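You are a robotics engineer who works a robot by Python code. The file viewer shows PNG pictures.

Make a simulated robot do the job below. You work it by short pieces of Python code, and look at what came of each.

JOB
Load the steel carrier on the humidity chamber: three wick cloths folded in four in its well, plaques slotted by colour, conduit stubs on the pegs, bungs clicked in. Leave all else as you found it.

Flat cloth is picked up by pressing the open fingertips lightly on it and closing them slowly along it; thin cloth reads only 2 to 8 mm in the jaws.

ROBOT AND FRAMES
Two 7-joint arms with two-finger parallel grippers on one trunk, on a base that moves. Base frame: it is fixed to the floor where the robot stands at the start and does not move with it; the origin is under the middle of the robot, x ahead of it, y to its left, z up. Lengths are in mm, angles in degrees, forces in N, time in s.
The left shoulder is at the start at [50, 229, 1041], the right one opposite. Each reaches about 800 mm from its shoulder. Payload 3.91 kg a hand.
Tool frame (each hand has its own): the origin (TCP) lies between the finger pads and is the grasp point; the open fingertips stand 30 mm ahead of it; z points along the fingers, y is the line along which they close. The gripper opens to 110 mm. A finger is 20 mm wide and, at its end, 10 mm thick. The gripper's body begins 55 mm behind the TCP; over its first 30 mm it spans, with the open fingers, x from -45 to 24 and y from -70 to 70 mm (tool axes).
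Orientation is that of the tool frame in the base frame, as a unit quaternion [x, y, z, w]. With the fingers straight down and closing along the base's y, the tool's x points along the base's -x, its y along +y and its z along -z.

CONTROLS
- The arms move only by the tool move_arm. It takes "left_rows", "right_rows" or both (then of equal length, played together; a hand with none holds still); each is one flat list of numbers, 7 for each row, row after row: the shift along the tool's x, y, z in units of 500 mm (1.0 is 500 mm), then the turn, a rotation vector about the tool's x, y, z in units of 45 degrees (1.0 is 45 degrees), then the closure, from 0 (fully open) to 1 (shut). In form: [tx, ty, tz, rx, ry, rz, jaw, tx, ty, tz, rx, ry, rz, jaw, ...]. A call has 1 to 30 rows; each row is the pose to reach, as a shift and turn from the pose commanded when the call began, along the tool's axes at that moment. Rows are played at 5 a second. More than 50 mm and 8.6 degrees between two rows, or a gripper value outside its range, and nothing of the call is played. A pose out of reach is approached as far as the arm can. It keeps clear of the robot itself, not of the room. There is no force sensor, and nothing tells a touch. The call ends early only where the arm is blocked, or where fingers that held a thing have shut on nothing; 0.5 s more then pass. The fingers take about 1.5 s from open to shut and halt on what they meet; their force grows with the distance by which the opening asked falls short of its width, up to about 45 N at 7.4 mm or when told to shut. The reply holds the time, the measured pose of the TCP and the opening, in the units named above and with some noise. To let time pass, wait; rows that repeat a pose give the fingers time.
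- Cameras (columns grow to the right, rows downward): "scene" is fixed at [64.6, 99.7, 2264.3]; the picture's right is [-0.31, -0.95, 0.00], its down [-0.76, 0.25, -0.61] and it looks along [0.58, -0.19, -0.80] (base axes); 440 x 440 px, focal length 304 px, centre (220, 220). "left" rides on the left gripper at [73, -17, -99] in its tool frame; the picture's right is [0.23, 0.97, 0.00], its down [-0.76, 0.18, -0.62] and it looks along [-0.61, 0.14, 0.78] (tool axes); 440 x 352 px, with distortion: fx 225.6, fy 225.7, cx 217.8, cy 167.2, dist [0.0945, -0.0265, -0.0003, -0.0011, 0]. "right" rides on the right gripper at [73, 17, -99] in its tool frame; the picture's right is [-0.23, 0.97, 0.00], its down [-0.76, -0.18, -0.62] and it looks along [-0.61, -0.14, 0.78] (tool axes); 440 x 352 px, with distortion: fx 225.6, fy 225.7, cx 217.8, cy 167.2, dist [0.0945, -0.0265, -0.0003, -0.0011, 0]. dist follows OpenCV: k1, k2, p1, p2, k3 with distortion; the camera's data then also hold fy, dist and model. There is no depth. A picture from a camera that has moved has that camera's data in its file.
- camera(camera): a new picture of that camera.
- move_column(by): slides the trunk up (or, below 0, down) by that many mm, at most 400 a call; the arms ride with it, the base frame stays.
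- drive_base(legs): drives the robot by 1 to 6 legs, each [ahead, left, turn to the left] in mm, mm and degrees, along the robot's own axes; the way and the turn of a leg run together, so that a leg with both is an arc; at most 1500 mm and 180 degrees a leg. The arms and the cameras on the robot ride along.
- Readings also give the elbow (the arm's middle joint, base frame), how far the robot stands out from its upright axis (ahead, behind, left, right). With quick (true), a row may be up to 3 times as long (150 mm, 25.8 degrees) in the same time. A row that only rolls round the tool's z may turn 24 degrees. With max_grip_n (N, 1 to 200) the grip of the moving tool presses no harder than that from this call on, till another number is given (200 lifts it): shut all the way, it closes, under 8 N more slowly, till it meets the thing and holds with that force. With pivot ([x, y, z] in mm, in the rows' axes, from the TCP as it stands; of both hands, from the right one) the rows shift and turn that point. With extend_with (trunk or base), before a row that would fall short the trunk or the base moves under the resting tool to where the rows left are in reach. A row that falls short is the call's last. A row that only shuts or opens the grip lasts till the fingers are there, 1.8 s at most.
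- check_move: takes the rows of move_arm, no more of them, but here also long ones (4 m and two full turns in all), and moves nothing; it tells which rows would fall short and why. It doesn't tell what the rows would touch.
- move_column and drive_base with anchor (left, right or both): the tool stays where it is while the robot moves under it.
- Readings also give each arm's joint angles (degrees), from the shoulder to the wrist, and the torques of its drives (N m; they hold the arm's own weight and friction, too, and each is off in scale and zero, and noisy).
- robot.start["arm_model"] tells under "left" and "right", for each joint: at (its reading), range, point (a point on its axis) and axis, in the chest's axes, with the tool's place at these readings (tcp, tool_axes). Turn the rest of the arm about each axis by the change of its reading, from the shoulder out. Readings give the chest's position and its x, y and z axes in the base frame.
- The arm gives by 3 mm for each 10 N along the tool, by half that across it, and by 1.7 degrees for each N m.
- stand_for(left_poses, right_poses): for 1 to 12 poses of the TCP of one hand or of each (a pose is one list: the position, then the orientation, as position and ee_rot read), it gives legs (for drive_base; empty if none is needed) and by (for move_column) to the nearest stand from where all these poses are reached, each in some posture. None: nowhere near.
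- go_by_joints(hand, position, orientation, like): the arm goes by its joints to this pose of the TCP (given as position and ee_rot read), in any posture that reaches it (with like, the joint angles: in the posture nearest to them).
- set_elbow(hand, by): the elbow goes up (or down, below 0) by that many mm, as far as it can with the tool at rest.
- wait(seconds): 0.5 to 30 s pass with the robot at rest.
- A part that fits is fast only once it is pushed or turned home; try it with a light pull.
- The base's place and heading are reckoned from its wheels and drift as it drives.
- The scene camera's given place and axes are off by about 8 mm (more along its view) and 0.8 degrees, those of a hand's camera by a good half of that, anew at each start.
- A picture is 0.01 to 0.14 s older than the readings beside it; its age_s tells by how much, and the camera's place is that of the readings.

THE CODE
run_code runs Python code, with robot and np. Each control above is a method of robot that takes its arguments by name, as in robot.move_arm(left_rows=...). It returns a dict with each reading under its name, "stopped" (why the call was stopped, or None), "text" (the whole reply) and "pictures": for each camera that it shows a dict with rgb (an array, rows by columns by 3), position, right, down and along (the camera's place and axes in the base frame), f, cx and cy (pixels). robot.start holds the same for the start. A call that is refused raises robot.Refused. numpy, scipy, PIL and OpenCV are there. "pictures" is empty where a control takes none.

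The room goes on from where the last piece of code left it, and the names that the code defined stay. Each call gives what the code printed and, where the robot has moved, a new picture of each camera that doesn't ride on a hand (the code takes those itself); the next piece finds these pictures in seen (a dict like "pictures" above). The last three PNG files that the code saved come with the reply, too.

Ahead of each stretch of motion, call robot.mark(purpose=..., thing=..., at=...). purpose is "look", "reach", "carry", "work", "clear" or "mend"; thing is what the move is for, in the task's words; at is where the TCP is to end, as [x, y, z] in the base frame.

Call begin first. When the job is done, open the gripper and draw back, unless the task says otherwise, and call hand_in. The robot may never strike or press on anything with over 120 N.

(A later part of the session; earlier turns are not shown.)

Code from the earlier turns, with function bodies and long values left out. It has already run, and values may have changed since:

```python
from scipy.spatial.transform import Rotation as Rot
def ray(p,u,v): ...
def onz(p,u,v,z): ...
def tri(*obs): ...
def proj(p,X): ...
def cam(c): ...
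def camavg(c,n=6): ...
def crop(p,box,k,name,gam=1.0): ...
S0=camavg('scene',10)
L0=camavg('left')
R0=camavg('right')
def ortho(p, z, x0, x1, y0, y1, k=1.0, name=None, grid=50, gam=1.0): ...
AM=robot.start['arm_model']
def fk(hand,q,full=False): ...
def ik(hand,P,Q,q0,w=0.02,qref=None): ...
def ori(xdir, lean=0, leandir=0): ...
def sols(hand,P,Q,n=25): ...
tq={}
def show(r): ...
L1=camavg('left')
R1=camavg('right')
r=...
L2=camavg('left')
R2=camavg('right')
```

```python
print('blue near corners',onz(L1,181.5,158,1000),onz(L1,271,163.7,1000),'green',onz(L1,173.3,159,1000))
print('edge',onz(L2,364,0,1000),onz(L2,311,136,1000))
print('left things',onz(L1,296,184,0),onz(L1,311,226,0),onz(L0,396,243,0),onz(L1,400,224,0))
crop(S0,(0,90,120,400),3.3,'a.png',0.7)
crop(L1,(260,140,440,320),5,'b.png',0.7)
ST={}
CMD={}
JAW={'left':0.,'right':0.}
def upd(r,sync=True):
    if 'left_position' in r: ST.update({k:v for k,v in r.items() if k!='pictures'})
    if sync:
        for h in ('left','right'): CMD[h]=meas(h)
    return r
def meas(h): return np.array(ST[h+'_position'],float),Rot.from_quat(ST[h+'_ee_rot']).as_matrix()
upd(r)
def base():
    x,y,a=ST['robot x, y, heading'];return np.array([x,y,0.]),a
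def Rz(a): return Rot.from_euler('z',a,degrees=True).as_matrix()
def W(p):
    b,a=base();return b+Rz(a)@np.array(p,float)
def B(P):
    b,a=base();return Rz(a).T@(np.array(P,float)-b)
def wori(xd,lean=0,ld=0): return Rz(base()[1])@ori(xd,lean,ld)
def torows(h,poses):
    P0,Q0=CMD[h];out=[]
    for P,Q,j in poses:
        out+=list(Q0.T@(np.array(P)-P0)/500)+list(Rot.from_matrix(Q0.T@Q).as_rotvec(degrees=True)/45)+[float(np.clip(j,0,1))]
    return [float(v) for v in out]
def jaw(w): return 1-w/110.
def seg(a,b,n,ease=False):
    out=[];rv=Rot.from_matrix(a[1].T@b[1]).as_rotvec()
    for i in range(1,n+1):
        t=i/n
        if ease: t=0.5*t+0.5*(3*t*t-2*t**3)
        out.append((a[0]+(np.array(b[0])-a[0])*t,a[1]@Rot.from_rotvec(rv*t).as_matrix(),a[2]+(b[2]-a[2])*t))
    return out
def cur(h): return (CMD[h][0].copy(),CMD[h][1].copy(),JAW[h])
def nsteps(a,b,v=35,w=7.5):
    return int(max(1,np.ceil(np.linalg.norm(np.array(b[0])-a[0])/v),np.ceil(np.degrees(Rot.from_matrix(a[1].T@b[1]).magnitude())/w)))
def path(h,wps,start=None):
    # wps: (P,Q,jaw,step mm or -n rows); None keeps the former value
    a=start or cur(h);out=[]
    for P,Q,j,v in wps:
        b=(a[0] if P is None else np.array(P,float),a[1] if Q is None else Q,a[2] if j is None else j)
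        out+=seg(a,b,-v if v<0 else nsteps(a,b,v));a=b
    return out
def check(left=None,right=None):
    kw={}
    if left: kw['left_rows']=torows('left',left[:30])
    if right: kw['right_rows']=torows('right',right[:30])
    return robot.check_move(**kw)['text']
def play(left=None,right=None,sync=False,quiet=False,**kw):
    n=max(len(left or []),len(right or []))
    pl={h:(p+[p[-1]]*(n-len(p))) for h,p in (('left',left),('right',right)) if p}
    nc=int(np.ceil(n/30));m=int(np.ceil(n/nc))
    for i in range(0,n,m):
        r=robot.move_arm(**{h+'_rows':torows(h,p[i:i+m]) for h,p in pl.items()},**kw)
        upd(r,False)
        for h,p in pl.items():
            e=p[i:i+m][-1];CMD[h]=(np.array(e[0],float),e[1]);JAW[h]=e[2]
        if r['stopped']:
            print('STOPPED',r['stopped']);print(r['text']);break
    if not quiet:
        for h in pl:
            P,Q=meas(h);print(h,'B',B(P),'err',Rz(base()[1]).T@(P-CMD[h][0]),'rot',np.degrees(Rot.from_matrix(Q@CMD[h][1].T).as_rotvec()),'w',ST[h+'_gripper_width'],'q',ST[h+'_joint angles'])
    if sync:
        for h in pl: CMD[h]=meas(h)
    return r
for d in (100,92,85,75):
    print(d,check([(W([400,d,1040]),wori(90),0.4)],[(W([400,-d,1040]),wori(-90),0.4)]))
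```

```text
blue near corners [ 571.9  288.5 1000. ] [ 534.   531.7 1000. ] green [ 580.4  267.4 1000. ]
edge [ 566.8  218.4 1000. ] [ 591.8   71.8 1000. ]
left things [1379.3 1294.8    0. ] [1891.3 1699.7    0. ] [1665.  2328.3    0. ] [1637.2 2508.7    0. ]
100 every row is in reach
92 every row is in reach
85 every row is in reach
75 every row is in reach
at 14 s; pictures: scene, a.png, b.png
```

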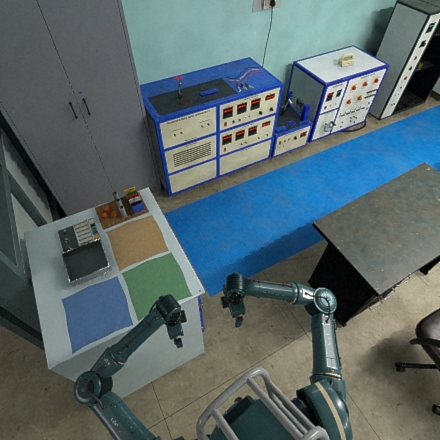

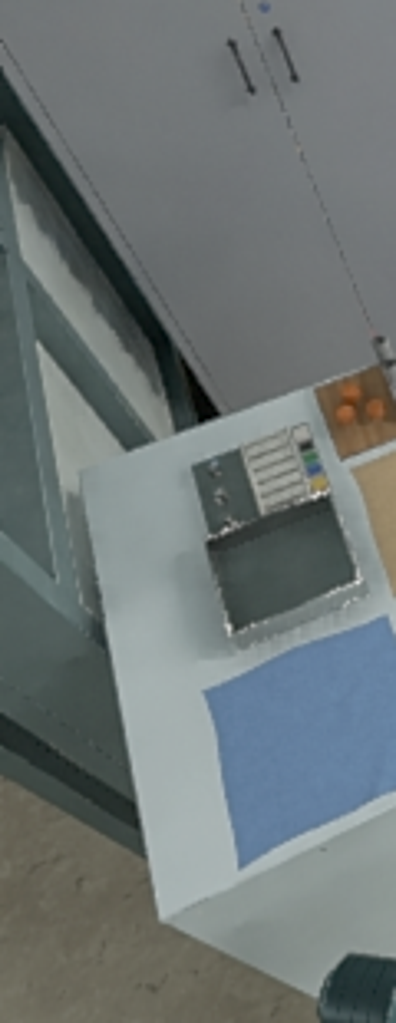

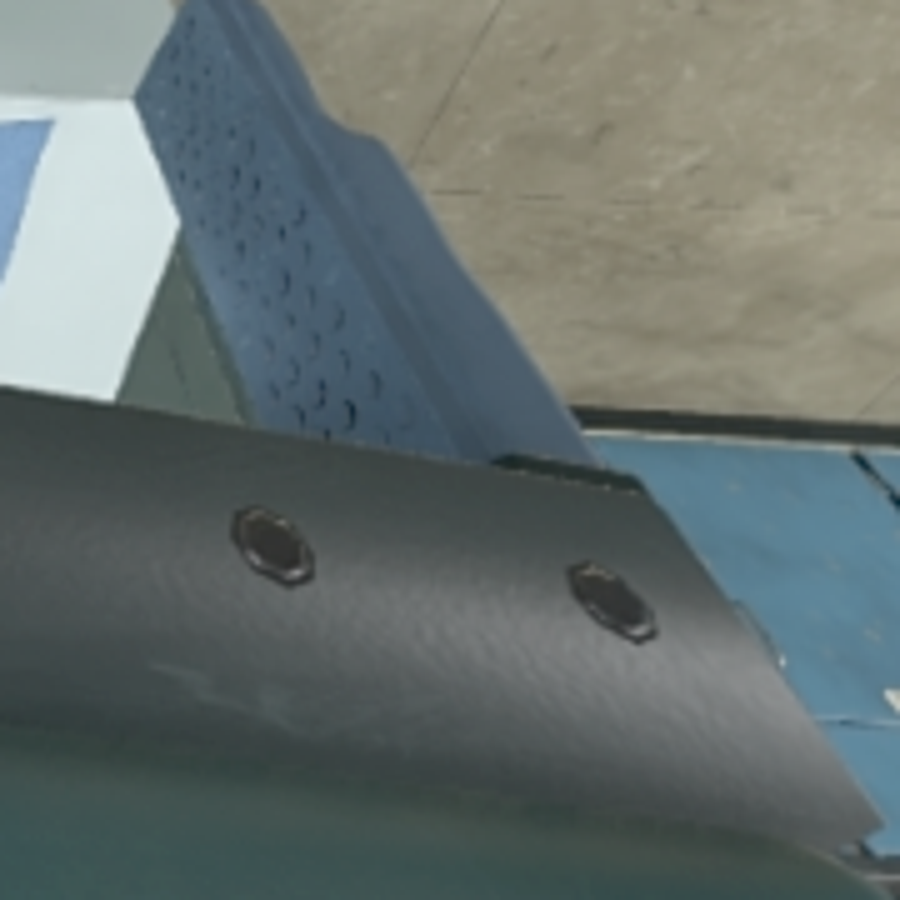

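```python
def leg(frm,to):
    th=np.radians(to[2]-frm[2]);d=(Rz(frm[2]).T@np.array([to[0]-frm[0],to[1]-frm[1],0]))[:2]
    if abs(th)>1e-4:
        V=np.array([[np.sin(th),-(1-np.cos(th))],[1-np.cos(th),np.sin(th)]])/th;d=np.linalg.solve(V,d)
    return [float(d[0]),float(d[1]),float(to[2]-frm[2])]
robot.mark(purpose='reach',thing='blue wick cloth',at=[710,568,1180])
l=leg(ST['robot x, y, heading'],[291,367,9.5]);print(l)
r=upd(robot.drive_base(legs=[l]));show(r)
L3=camavg('left');R3=camavg('right')
crop(L3,(0,0,440,260),2.5,'left.png');crop(R3,(0,0,440,260),2.5,'right.png')
```

```text
[317.7038429697529, 344.3179065142827, 9.7]
stopped stopped in leg 1: the robot was blocked (the scanner: something stands in the base's way); the commanded pose is now the measured one
time_s 21.8
left_position [674.0, 516.5, 1179.9]
left_ee_rot [0.651, 0.759, 0.001, -0.001]
left_gripper_width 110.0
left_joint angles [93.2, 34.2, -74.7, 100.5, 95.9, -106.4, -22.5]
right_position [706.6, 299.0, 1180.0]
right_ee_rot [0.759, -0.651, 0.0, 0.0]
right_gripper_width 110.0
right_joint angles [93.8, 27.8, -75.5, 97.6, 95.7, -105.6, -19.2]
robot x, y, heading [256.9, 317.6, 8.6]
chest position [253.2, 321.8, 1263.5]
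stands out [520.0, 300.0, 450.0, 420.0]
trunk travel left (down, up) [-483.0, 20.0]
at 22 s; pictures: scene, left.png, right.png
```

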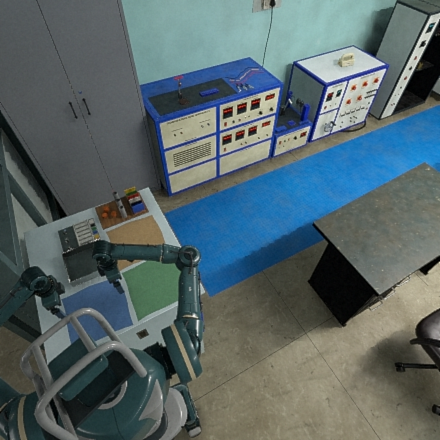

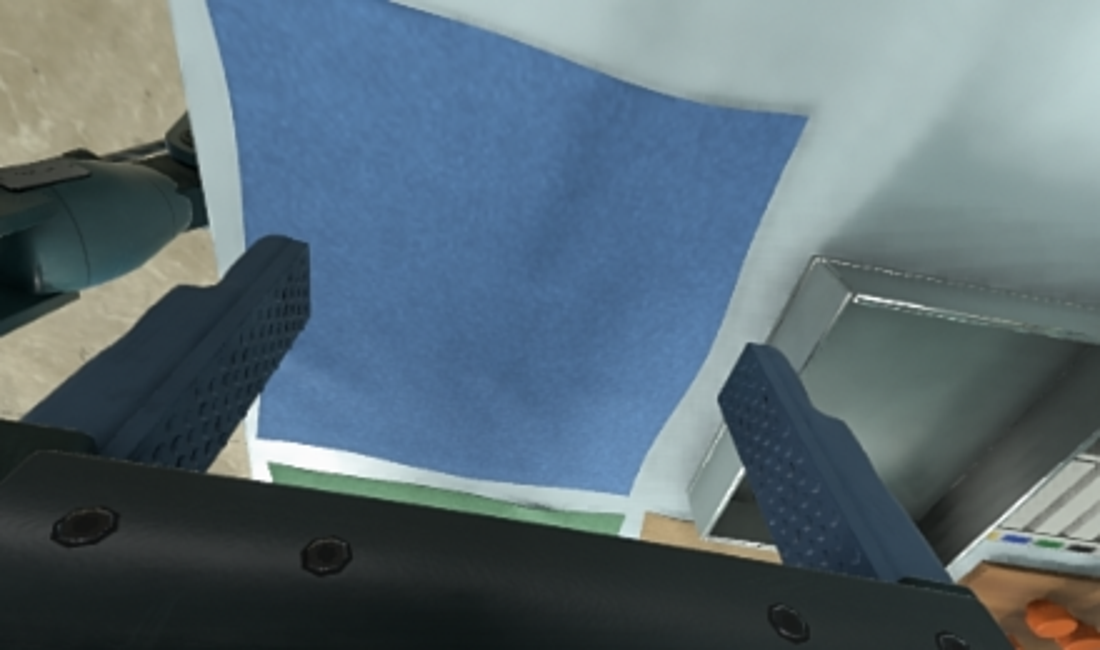

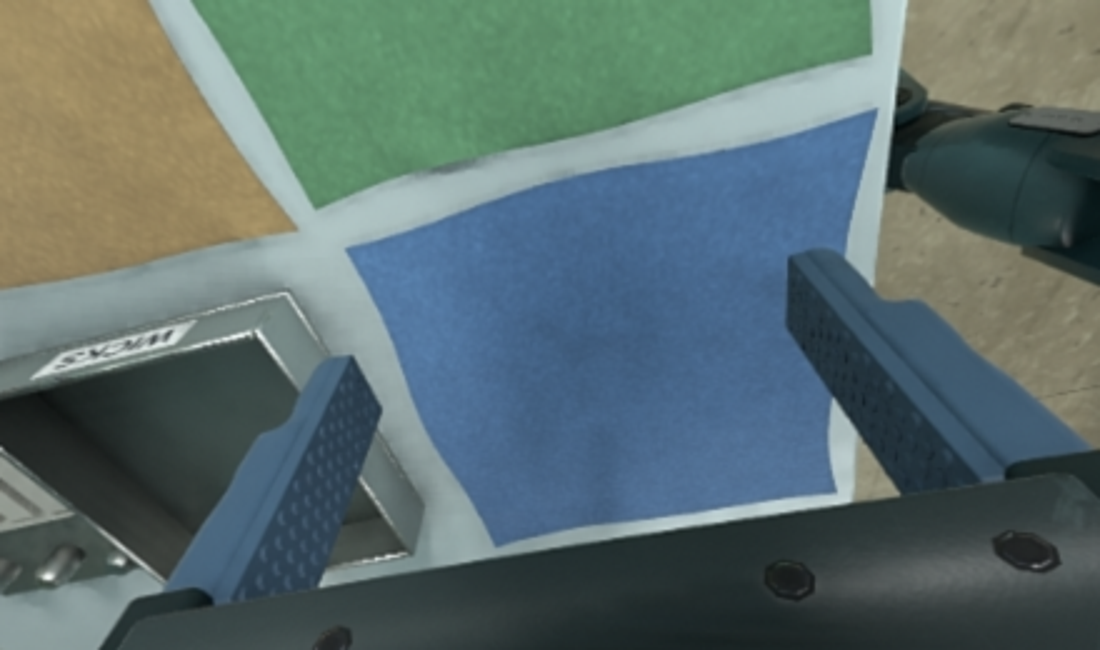

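```python
print(r['text'])
pp={'blue FR':((629,495),(346,249)),'blue FL':((808,116),(497,547)),'blue NR':((257,437),(878,108)),'green NL':((268,462),(873,54)),'green FL':((625,514),(316,209)),'brown NL':((644,512),(298,231)),
'well top NL':((853,293),(412,555)),'well top NR':((704,538),(258,330)),'well base NL':((815,257),(424,508)),'well base NR':((688,497),(288,291))}
for k,(a,b) in pp.items():
    X,e=tri((L3,a[0]/2.5,a[1]/2.5),(R3,b[0]/2.5,b[1]/2.5));print(k,X,B(X),e)
def toB(p):
    b,a=base();R=Rz(a).T;q=dict(p);q['position']=R@(p['position']-b)
    for k in ('right','down','along'): q[k]=R@p[k]
    return q
ortho(toB(L3),1000,250,850,-250,300,1.6,'left.png');ortho(toB(R3),1000,250,850,-250,300,1.6,'right.png');
```

```text
time_s: 21.8
left_position: [674.0, 516.5, 1179.9]
left_ee_rot: [0.651, 0.759, 0.001, -0.001]
left_gripper_width: 110.0
left_joint angles: [93.2, 34.2, -74.7, 100.5, 95.9, -106.4, -22.5]
left_joint torques: [13.57, -0.05, 6.65, -0.58, 0.07, -0.04, -0.03]
left_elbow: [508.8, 752.1, 1284.0]
right_position: [706.6, 299.0, 1180.0]
right_ee_rot: [0.759, -0.651, 0.0, 0.0]
right_gripper_width: 110.0
right_joint angles: [93.8, 27.8, -75.5, 97.6, 95.7, -105.6, -19.2]
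right_joint torques: [12.45, 0.5, 6.16, -0.61, -0.01, -0.2, 0.14]
right_elbow: [634.9, 18.8, 1287.0]
trunk travel left (down, up): [-483.0, 20.0]
robot x, y, heading: [256.9, 317.6, 8.6]
stands out: [520.0, 300.0, 450.0, 420.0]
chest position: [253.2, 321.8, 1263.5]
chest axes: [[0.9889, 0.1488, 0.0], [-0.1488, 0.9889, 0.0], [0.0, 0.0, 1.0]]
stopped in leg 1: the robot was blocked (the scanner: something stands in the base's way); the commanded pose is now the measured one
blue FR [812.2 331.8 992.7] [551.1 -69.  992.7] [0.7, 0.7]
blue FL [769.  576.4 995.2] [545.  179.3 995.2] [4.2, 4.2]
blue NR [560.4 289.4 992.5] [295.9 -73.3 992.5] [1.3, 1.3]
green NL [568.9 269.1 992.8] [301.2 -94.6 992.8] [1.5, 1.5]
green FL [820.1 311.4 991.7] [555.9 -90.3 991.7] [0.0, 0.0]
brown NL [831.2 320.6 993.8] [568.3 -82.9 993.8] [0.5, 0.5]
well top NL [ 816.1  527.5 1037.2] [ 584.3  123.9 1037.2] [3.0, 3.0]
well top NR [ 849.9  352.7 1035.3] [ 591.6  -54.  1035.3] [1.3, 1.3]
well base NL [814.9 526.5 995.9] [582.9 123.1 995.9] [2.9, 2.9]
well base NR [847.9 350.6 997.9] [589.2 -55.7 997.9] [1.3, 1.3]
at 22 s; pictures: left.png, right.png
```

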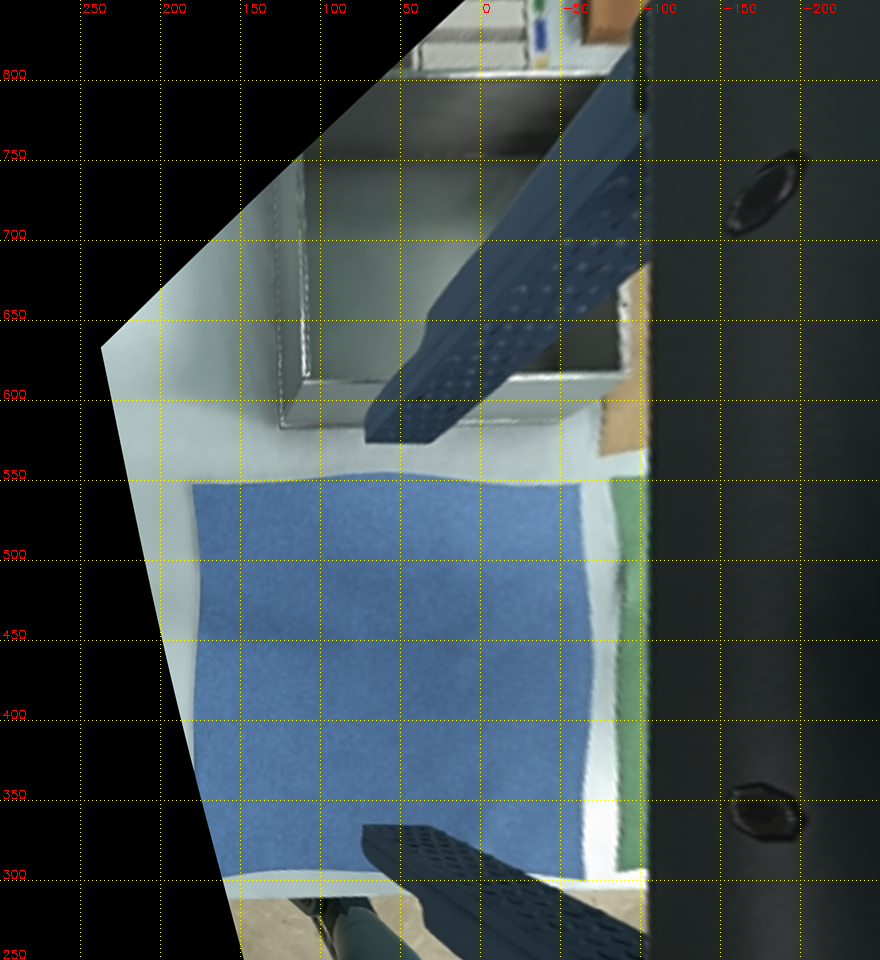

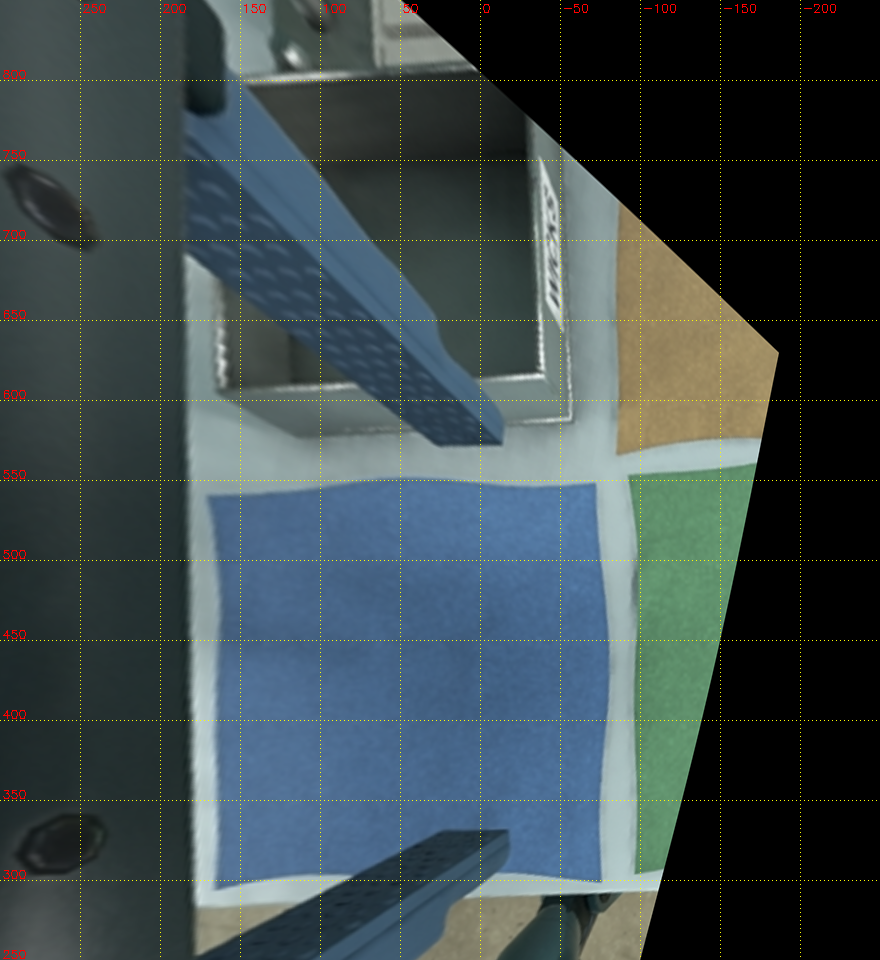

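```python
def base():
    c=np.array(ST['chest position'],float);ax=np.array(ST['chest axes'])
    return np.array([c[0],c[1],0.]),float(np.degrees(np.arctan2(ax[0][1],ax[0][0])))
for p in (L3,R3):
    pb=toB(p)
cs=[B(onz(R3,u/2.5,v/2.5,993)) for u,v in ((346,249),(497,547),(878,108),(836,491))];print(np.array(cs),np.mean(cs,0))
cs=[B(onz(L3,u/2.5,v/2.5,993)) for u,v in ((629,495),(808,116),(257,437))];print(np.array(cs))
BF=base()
def W(p): return BF[0]+Rz(BF[1])@np.array(p,float)
def B(P): return Rz(BF[1]).T@(np.array(P,float)-BF[0])
def wori(xd,lean=0,ld=0): return Rz(BF[1])@ori(xd,lean,ld)
def toB(p):
    b,a=BF;R=Rz(a).T;q=dict(p);q['position']=R@(p['position']-b)
    for k in ('right','down','along'): q[k]=R@p[k]
    return q
cx,cy=425.5,47
pl=seg(cur('left'),(W([cx,cy+88,1036]),wori(90),jaw(54)),8,True)
pr=seg(cur('right'),(W([cx,cy-88,1036]),wori(-90),jaw(54)),8,True)
print(check(pl,pr))
# lay-down poses
for x,z,le in ((540,1165,0),(480,1110,20),(400,1035,45)):
    print(check([(W([x,cy+88,z]),wori(90,le,0),1)],[(W([x,cy-88,z]),wori(-90,le,0),1)]))
```

```text
[[553.4 -73.5 993. ]
 [544.3 175.6 993. ]
 [297.8 -77.8 993. ]
 [293.3 168.4 993. ]] [422.2  48.2 993. ]
[[554.8 -73.3 993. ]
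 [553.5 174.7 993. ]
 [300.7 -76.7 993. ]]
every row is in reach
every row is in reach
every row is in reach
every row is in reach
at 22 s; pictures: scene
```

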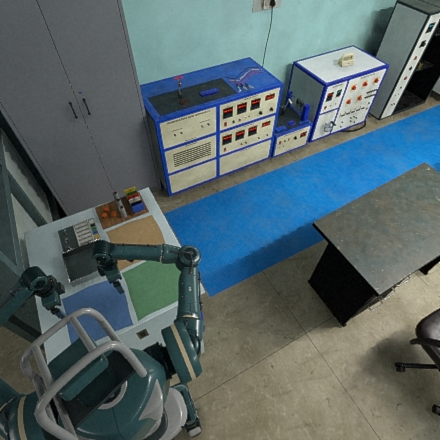

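```python
cx,cy=425,49
robot.mark(purpose='reach',thing='blue wick cloth',at=list(W([cx,cy+88,1022])))
pl=seg(cur('left'),(W([cx,cy+88,1036]),wori(90),jaw(54)),7,True)
pr=seg(cur('right'),(W([cx,cy-88,1036]),wori(-90),jaw(54)),7,True)
r=play(pl,pr);print(r['left_joint torques'],r['right_joint torques'],r['chest position'])
L4=camavg('left');R4=camavg('right')
crop(L4,(0,0,440,260),2.5,'left.png');crop(R4,(0,0,440,260),2.5,'right.png')
```

```text
left B [ 425.1  136.4 1035.6] err [ 0.1 -0.6 -0.4] rot [-0.   0.2 -0.3] w 53.9 q [81.5, 39.2, -86.8, 108.5, 83.3, -90.1, -21.2]
right B [ 424.5  -38.9 1035.6] err [-0.5  0.1 -0.4] rot [-0.2  0.1  0.2] w 54.2 q [83.1, 22.1, -88.8, 100.0, 83.7, -89.9, -12.4]
[12.61, 0.55, 6.82, 0.83, 0.02, 0.0, -0.02] [12.87, -0.01, 6.05, 0.27, 0.03, -0.2, 0.09] [253.3, 321.7, 1264.3]
at 24 s; pictures: scene, left.png, right.png
```

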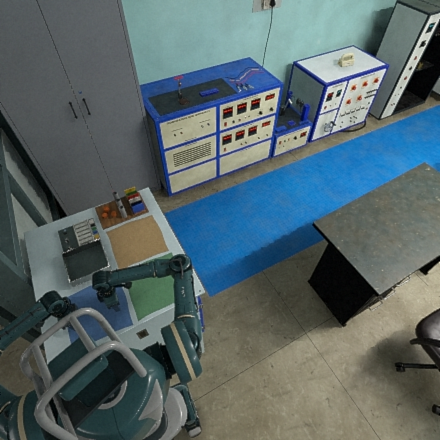

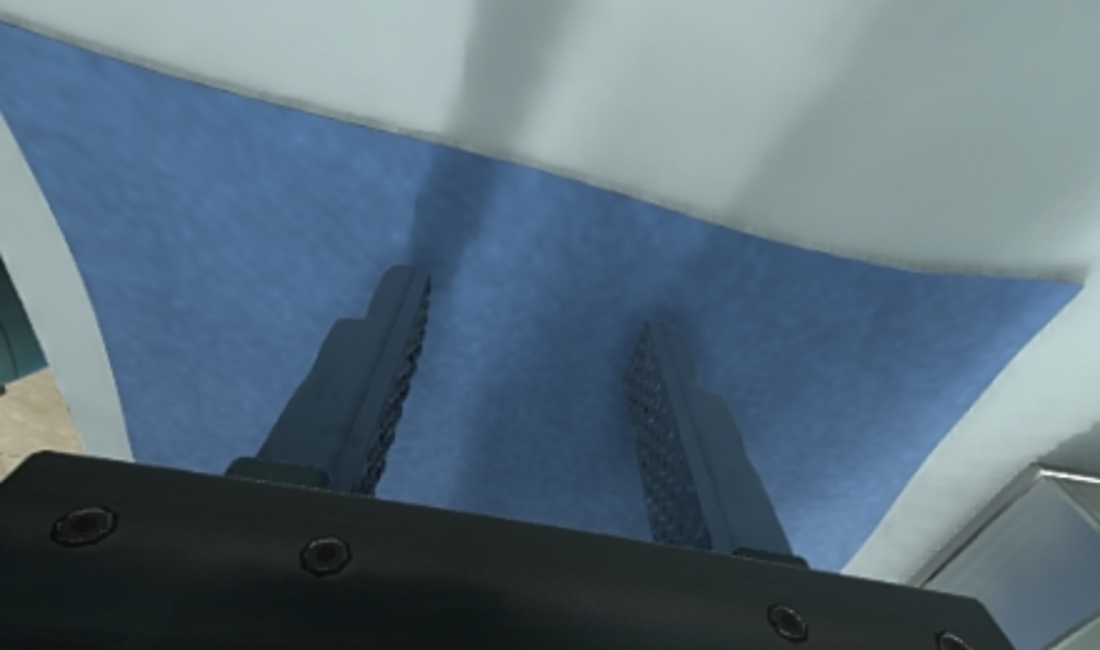

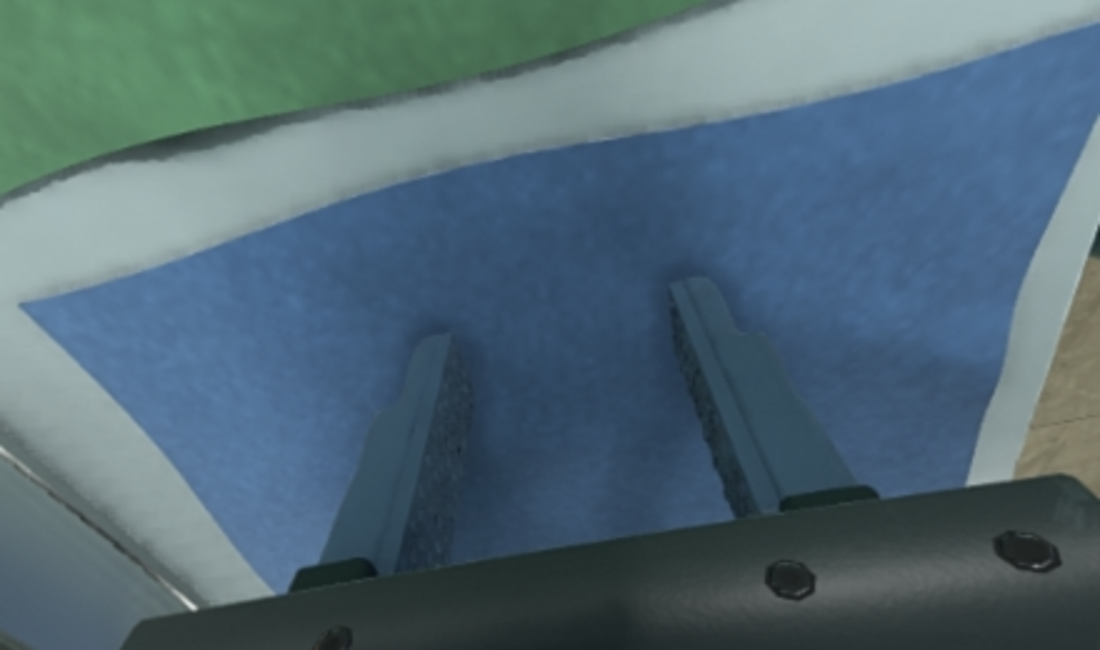

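```python
X,e=tri((L3,808/2.5,116/2.5),(L4,1085/2.5,285/2.5));print(B(X),e)
X,e=tri((R3,346/2.5,249/2.5),(R4,19/2.5,303/2.5));print(B(X),e)
X,e=tri((L3,853/2.5,293/2.5),(L4,1085/2.5,285/2.5));
for h,p in (('left',L4),('right',R4)):
    P,Q=meas(h);w=ST[h+'_gripper_width']
    pts=[P+Q@np.array([x,y*w/2,30]) for y in (-1,1) for x in (10,-10)]
    print(h,proj(p,pts)*2.5)
    print(' cam in tool',Q.T@(p['position']-P),[np.round(Q.T@p[k],4).tolist() for k in ('right','down','along')])
ortho(toB(L4),995,270,600,60,220,3,'left.png',25);ortho(toB(R4),995,270,600,-120,40,3,'right.png',25);
```

```text
[ 550.3  175.5 1000.2] [0.1, 0.1]
[551.  -74.3 998.6] [0.9, 0.9]
left [[447.3 279.7]
 [438.3 348.8]
 [657.  324.8]
 [631.8 386.8]]
 cam in tool [ 73.7 -17.2 -98.8] [[0.2268, 0.9739, 0.0024], [-0.7612, 0.1787, -0.6235], [-0.6076, 0.1396, 0.7819]]
right [[433.  325.9]
 [458.3 387.9]
 [644.  280.5]
 [652.9 349.5]]
 cam in tool [ 73.8  16.9 -98.8] [[-0.228, 0.9736, -0.0023], [-0.7618, -0.18, -0.6223], [-0.6063, -0.1401, 0.7828]]
at 24 s; pictures: left.png, right.png
```

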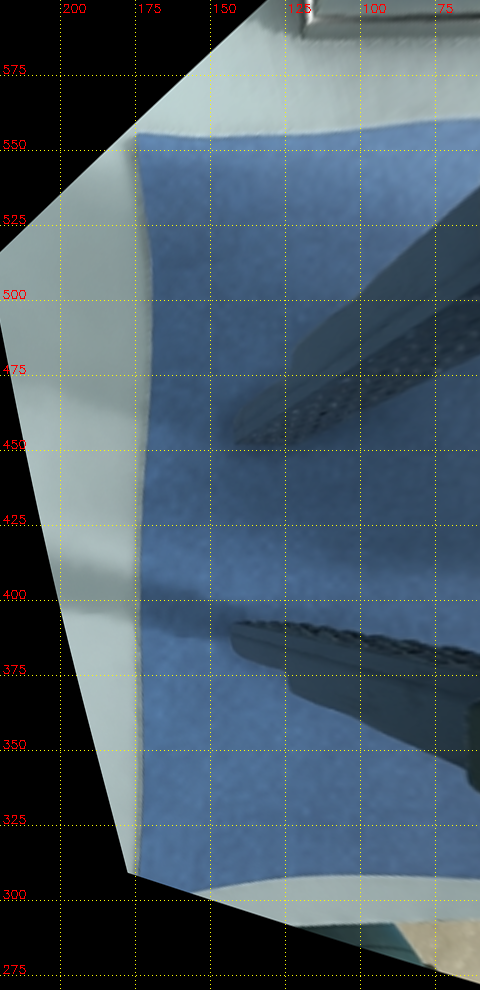

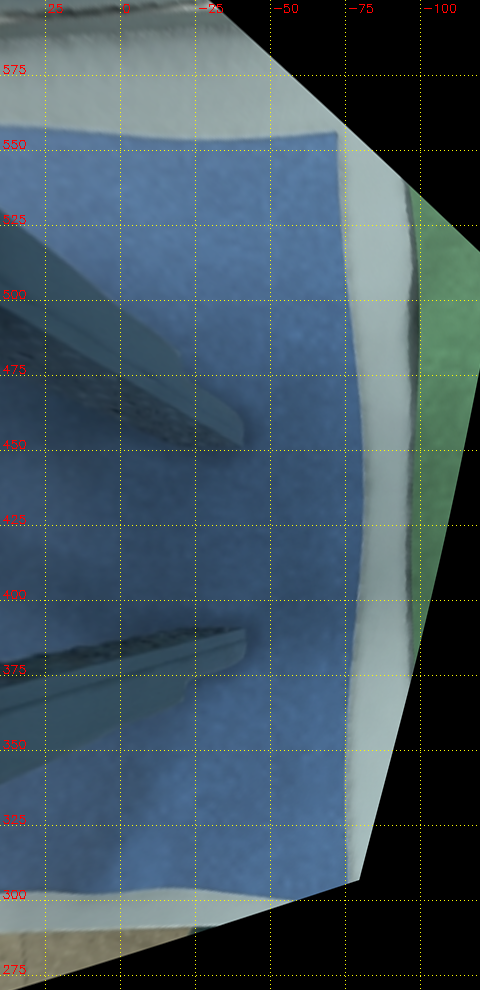

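```python
cx=433.5
pl=path('left',[(W([cx,cy+88,1032]),None,None,-1),(W([cx,cy+88,1026]),None,None,-2)])
pr=path('right',[(W([cx,cy-88,1032]),None,None,-1),(W([cx,cy-88,1026]),None,None,-2)])
r=play(pl,pr);print(r['left_joint torques'],r['right_joint torques'],r['chest position'])
L5=camavg('left');R5=camavg('right')
crop(L5,(0,0,440,260),2.5,'left.png');crop(R5,(0,0,440,260),2.5,'right.png')
```

```text
left B [ 433.8  136.4 1028.7] err [ 0.3 -0.6  2.7] rot [-0.   0.3 -0.3] w 53.7 q [80.8, 38.5, -87.1, 106.1, 82.6, -89.4, -22.8]
right B [ 433.9  -38.7 1029. ] err [0.4 0.3 3. ] rot [-0.1  0.2  0.2] w 54.2 q [82.4, 21.6, -89.0, 97.5, 83.1, -89.3, -14.3]
[11.63, -0.15, 5.65, 0.2, 0.11, -0.06, -0.05] [10.09, -0.28, 4.21, -0.05, -0.02, -0.15, 0.04] [252.8, 321.5, 1264.4]
at 25 s; pictures: scene, left.png, right.png
```

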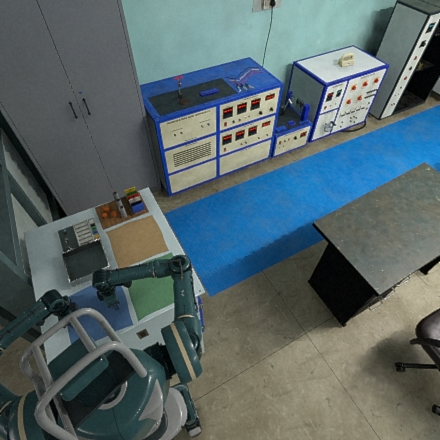

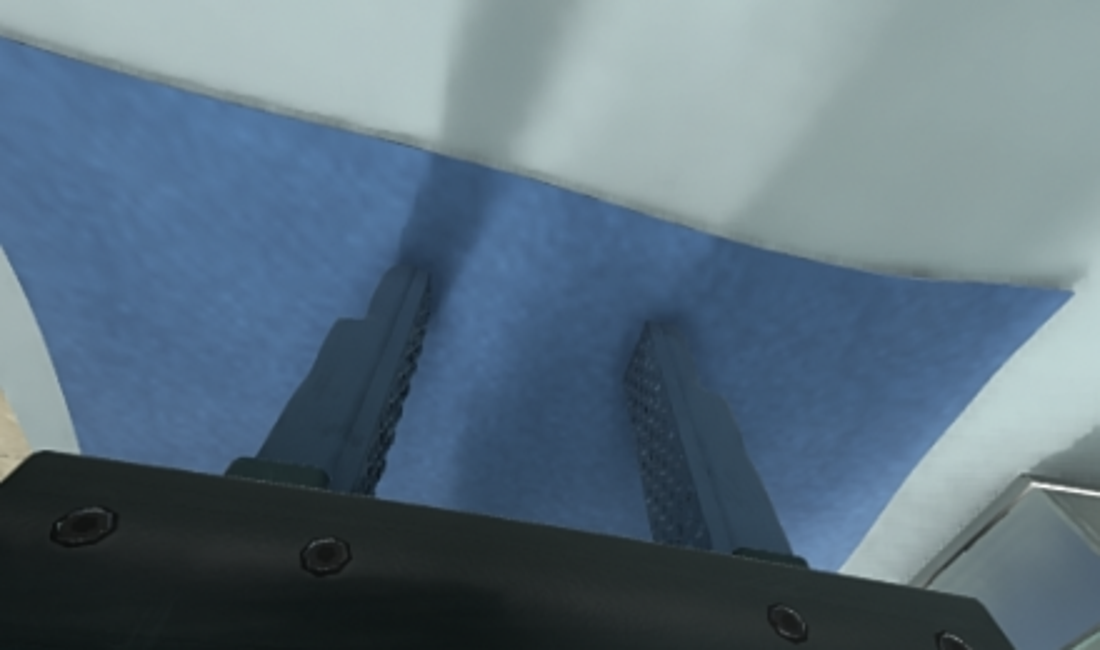

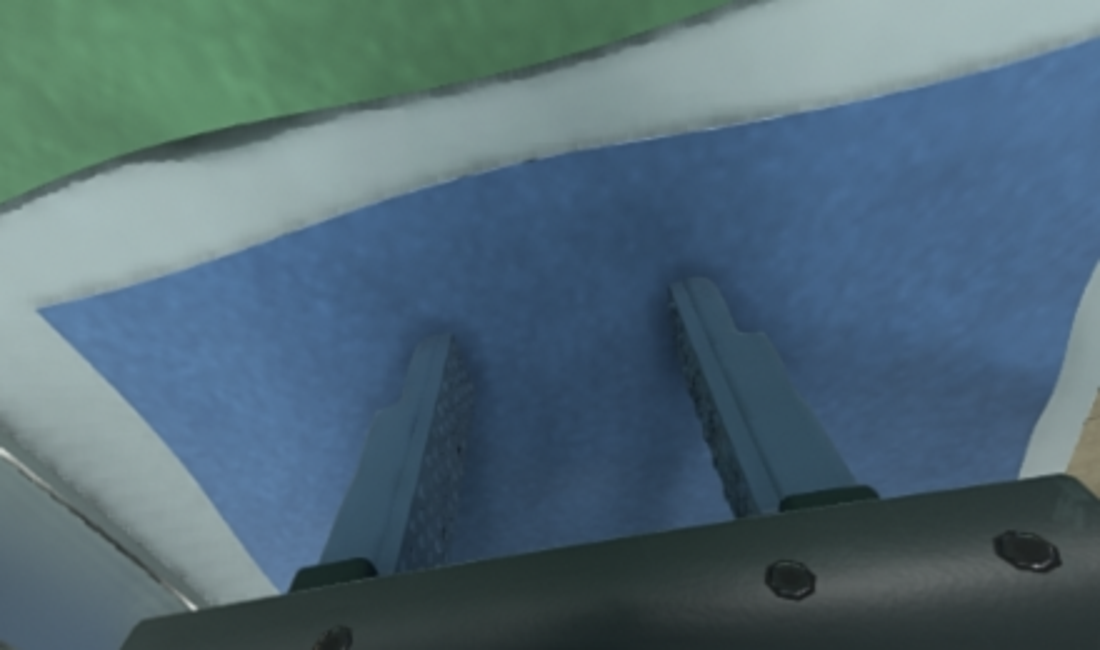

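```python
robot.mark(purpose='work',thing='blue wick cloth',at=list(W([cx,cy+88,1027])))
def closing(h,ws,dz=0):
    P,Q,j=cur(h);return [(P+[0,0,dz],Q,jaw(w)) for w in ws]
ws=[47,40,33,26,19,12,0]
r=play(closing('left',ws,0.5),closing('right',ws,0.5));print(r['time_s'])
L6=camavg('left',3);R6=camavg('right',3)
crop(L6,(0,0,440,260),2.5,'left.png');crop(R6,(0,0,440,260),2.5,'right.png')
```

```text
left B [ 433.   136.2 1028.4] err [-0.5 -0.8  1.9] rot [-0.2 -0.3 -0.3] w 2.2 q [80.7, 38.7, -86.9, 106.7, 82.2, -89.1, -22.5]
right B [ 433.4  -38.3 1029.1] err [-0.1  0.7  2.6] rot [0.  0.  0.2] w 2.9 q [82.4, 21.7, -89.0, 97.8, 82.8, -89.2, -14.0]
32.6
at 33 s; pictures: scene, left.png, right.png
```

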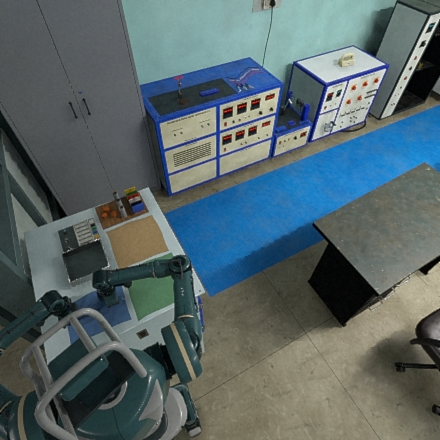

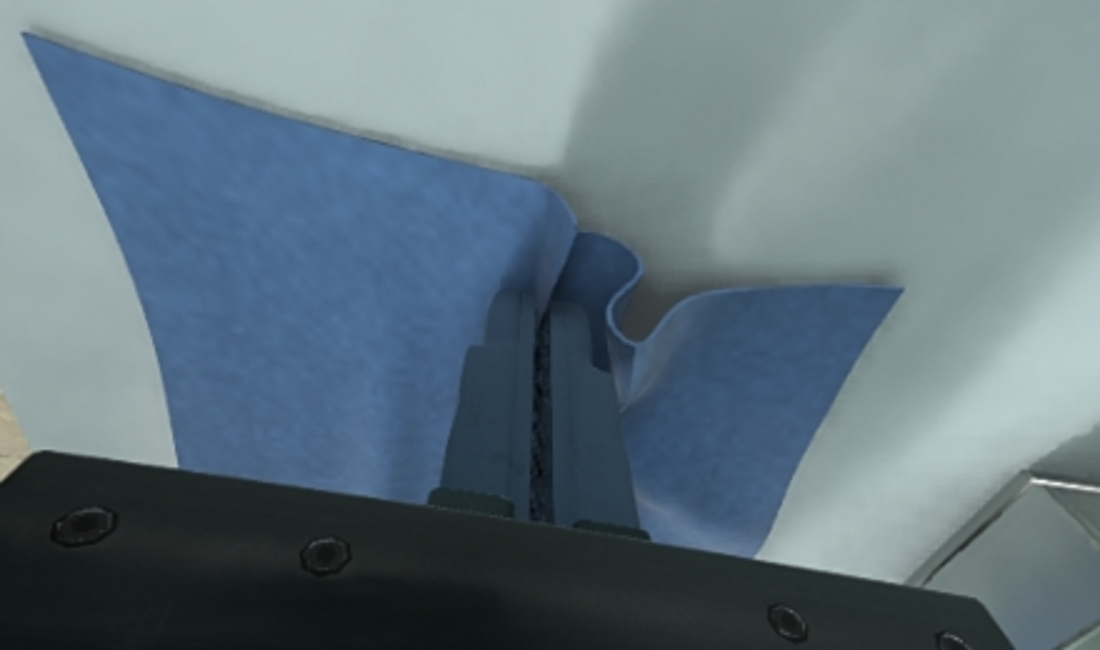

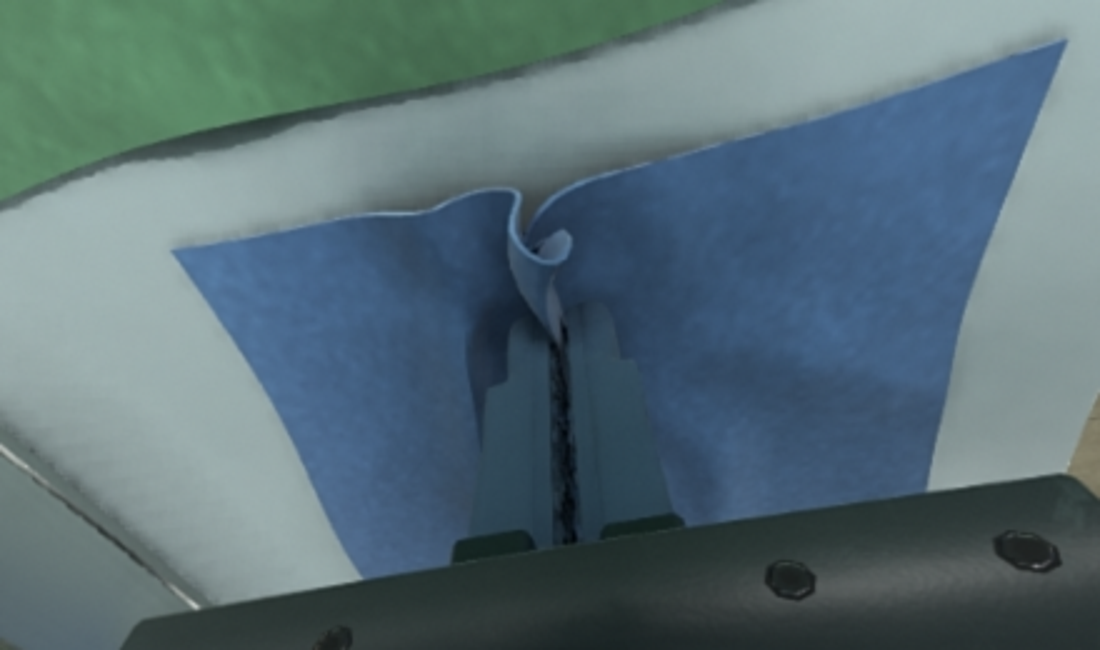

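```python
a=ortho(toB(L6),998,290,580,60,220,3,'left.png',25);b=ortho(toB(R6),998,290,580,-120,40,3,'right.png',25)
for p,pts in ((L6,((22,32),(904,289))),(R6,((172,250),(1067,40))),(L5,((1075,292),)),(R5,((37,310),))):
    print([B(onz(p,u/2.5,v/2.5,998)) for u,v in pts])
crop(seen['scene'],(40,220,200,380),6,'a.png')
```

```text
[array([327.1, 175.3, 998. ]), array([514.4, 167. , 998. ])]
[array([511.9, -79.1, 998. ]), array([326. , -76.3, 998. ])]
[array([552.9, 174.9, 998. ])]
[array([551.9, -72.6, 998. ])]
at 33 s; pictures: left.png, right.png, a.png
```

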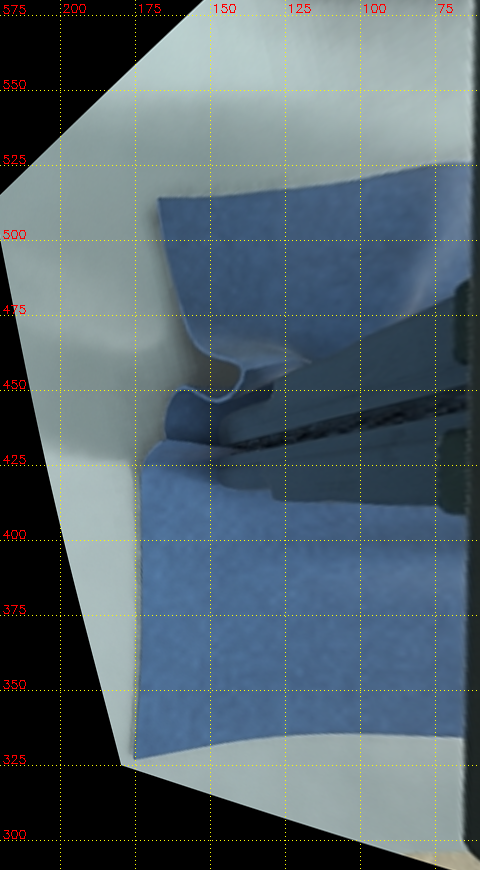

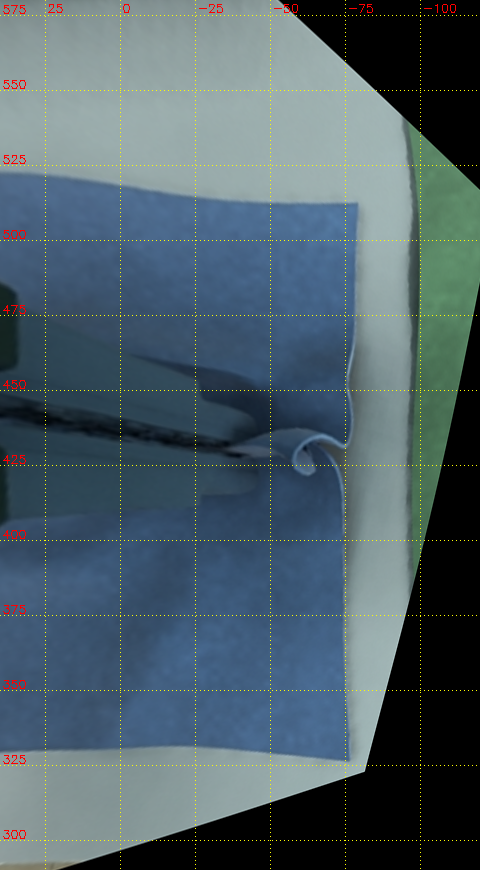

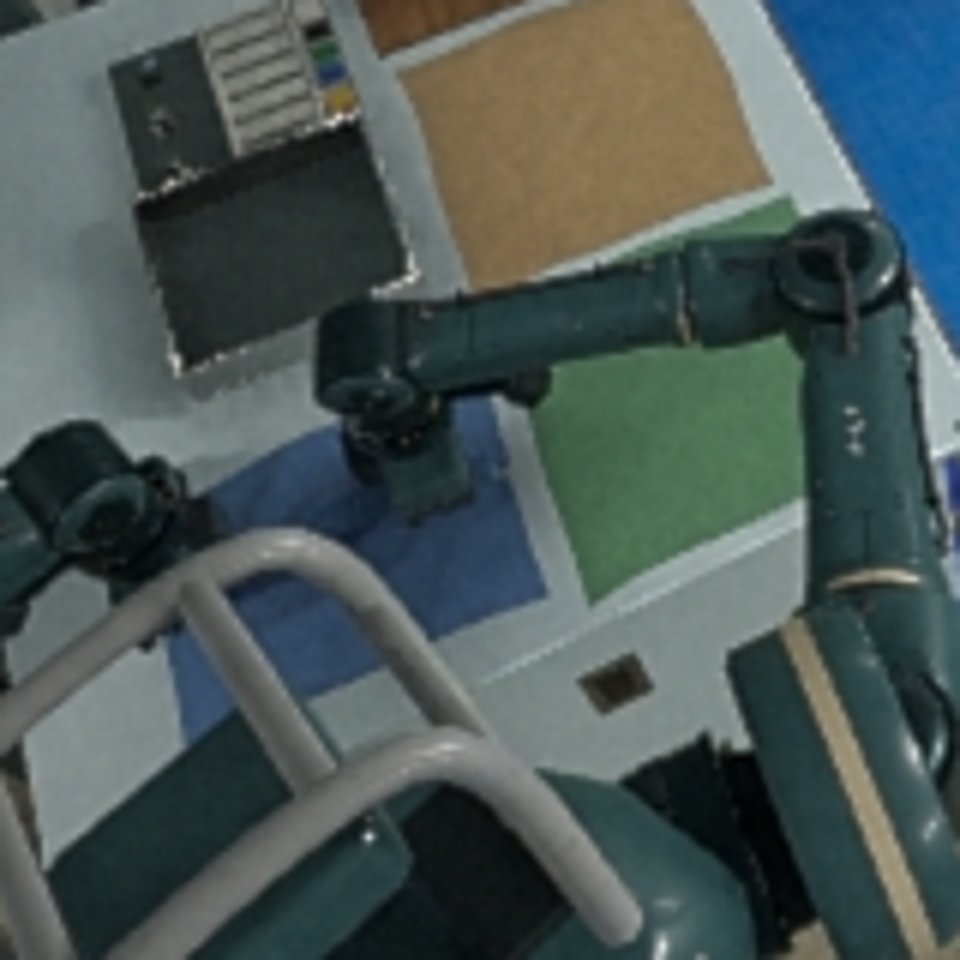

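```python
def two(wps):
    # wps: (x,z,lean,jaw,n) in the robot frame, hands at cy +- hs
    pl=path('left',[(W([x,cy+hs,z]),wori(90,le,0),j,n) for x,z,le,j,n in wps])
    pr=path('right',[(W([x,cy-hs,z]),wori(-90,le,0),j,n) for x,z,le,j,n in wps])
    return pl,pr
hs=88
robot.mark(purpose='work',thing='blue wick cloth',at=list(W([525,cy+88,1160])))
pl,pr=two([(435,1045,0,1,-2),(455,1095,0,1,-3),(490,1140,0,1,-3),(525,1160,0,1,-4)])
r=play(pl,pr)
L7=camavg('left',3);R7=camavg('right',3)
crop(L7,(0,0,440,260),2.5,'left.png');crop(R7,(0,0,440,260),2.5,'right.png')
crop(cam('scene'),(20,220,180,380),6,'a.png')
```

```text
left B [ 524.9  136.1 1160.2] err [-0.1 -0.9  0.2] rot [-0.1 -0.1  0.2] w 2.2 q [94.7, 28.3, -81.0, 80.5, 92.3, -101.6, -37.1]
right B [ 524.6  -39.  1159.7] err [-0.4  0.  -0.3] rot [-0.   0.2  0.2] w 2.9 q [96.1, 13.2, -83.0, 71.3, 93.1, -99.9, -31.5]
at 37 s; pictures: scene, left.png, right.png, a.png
```

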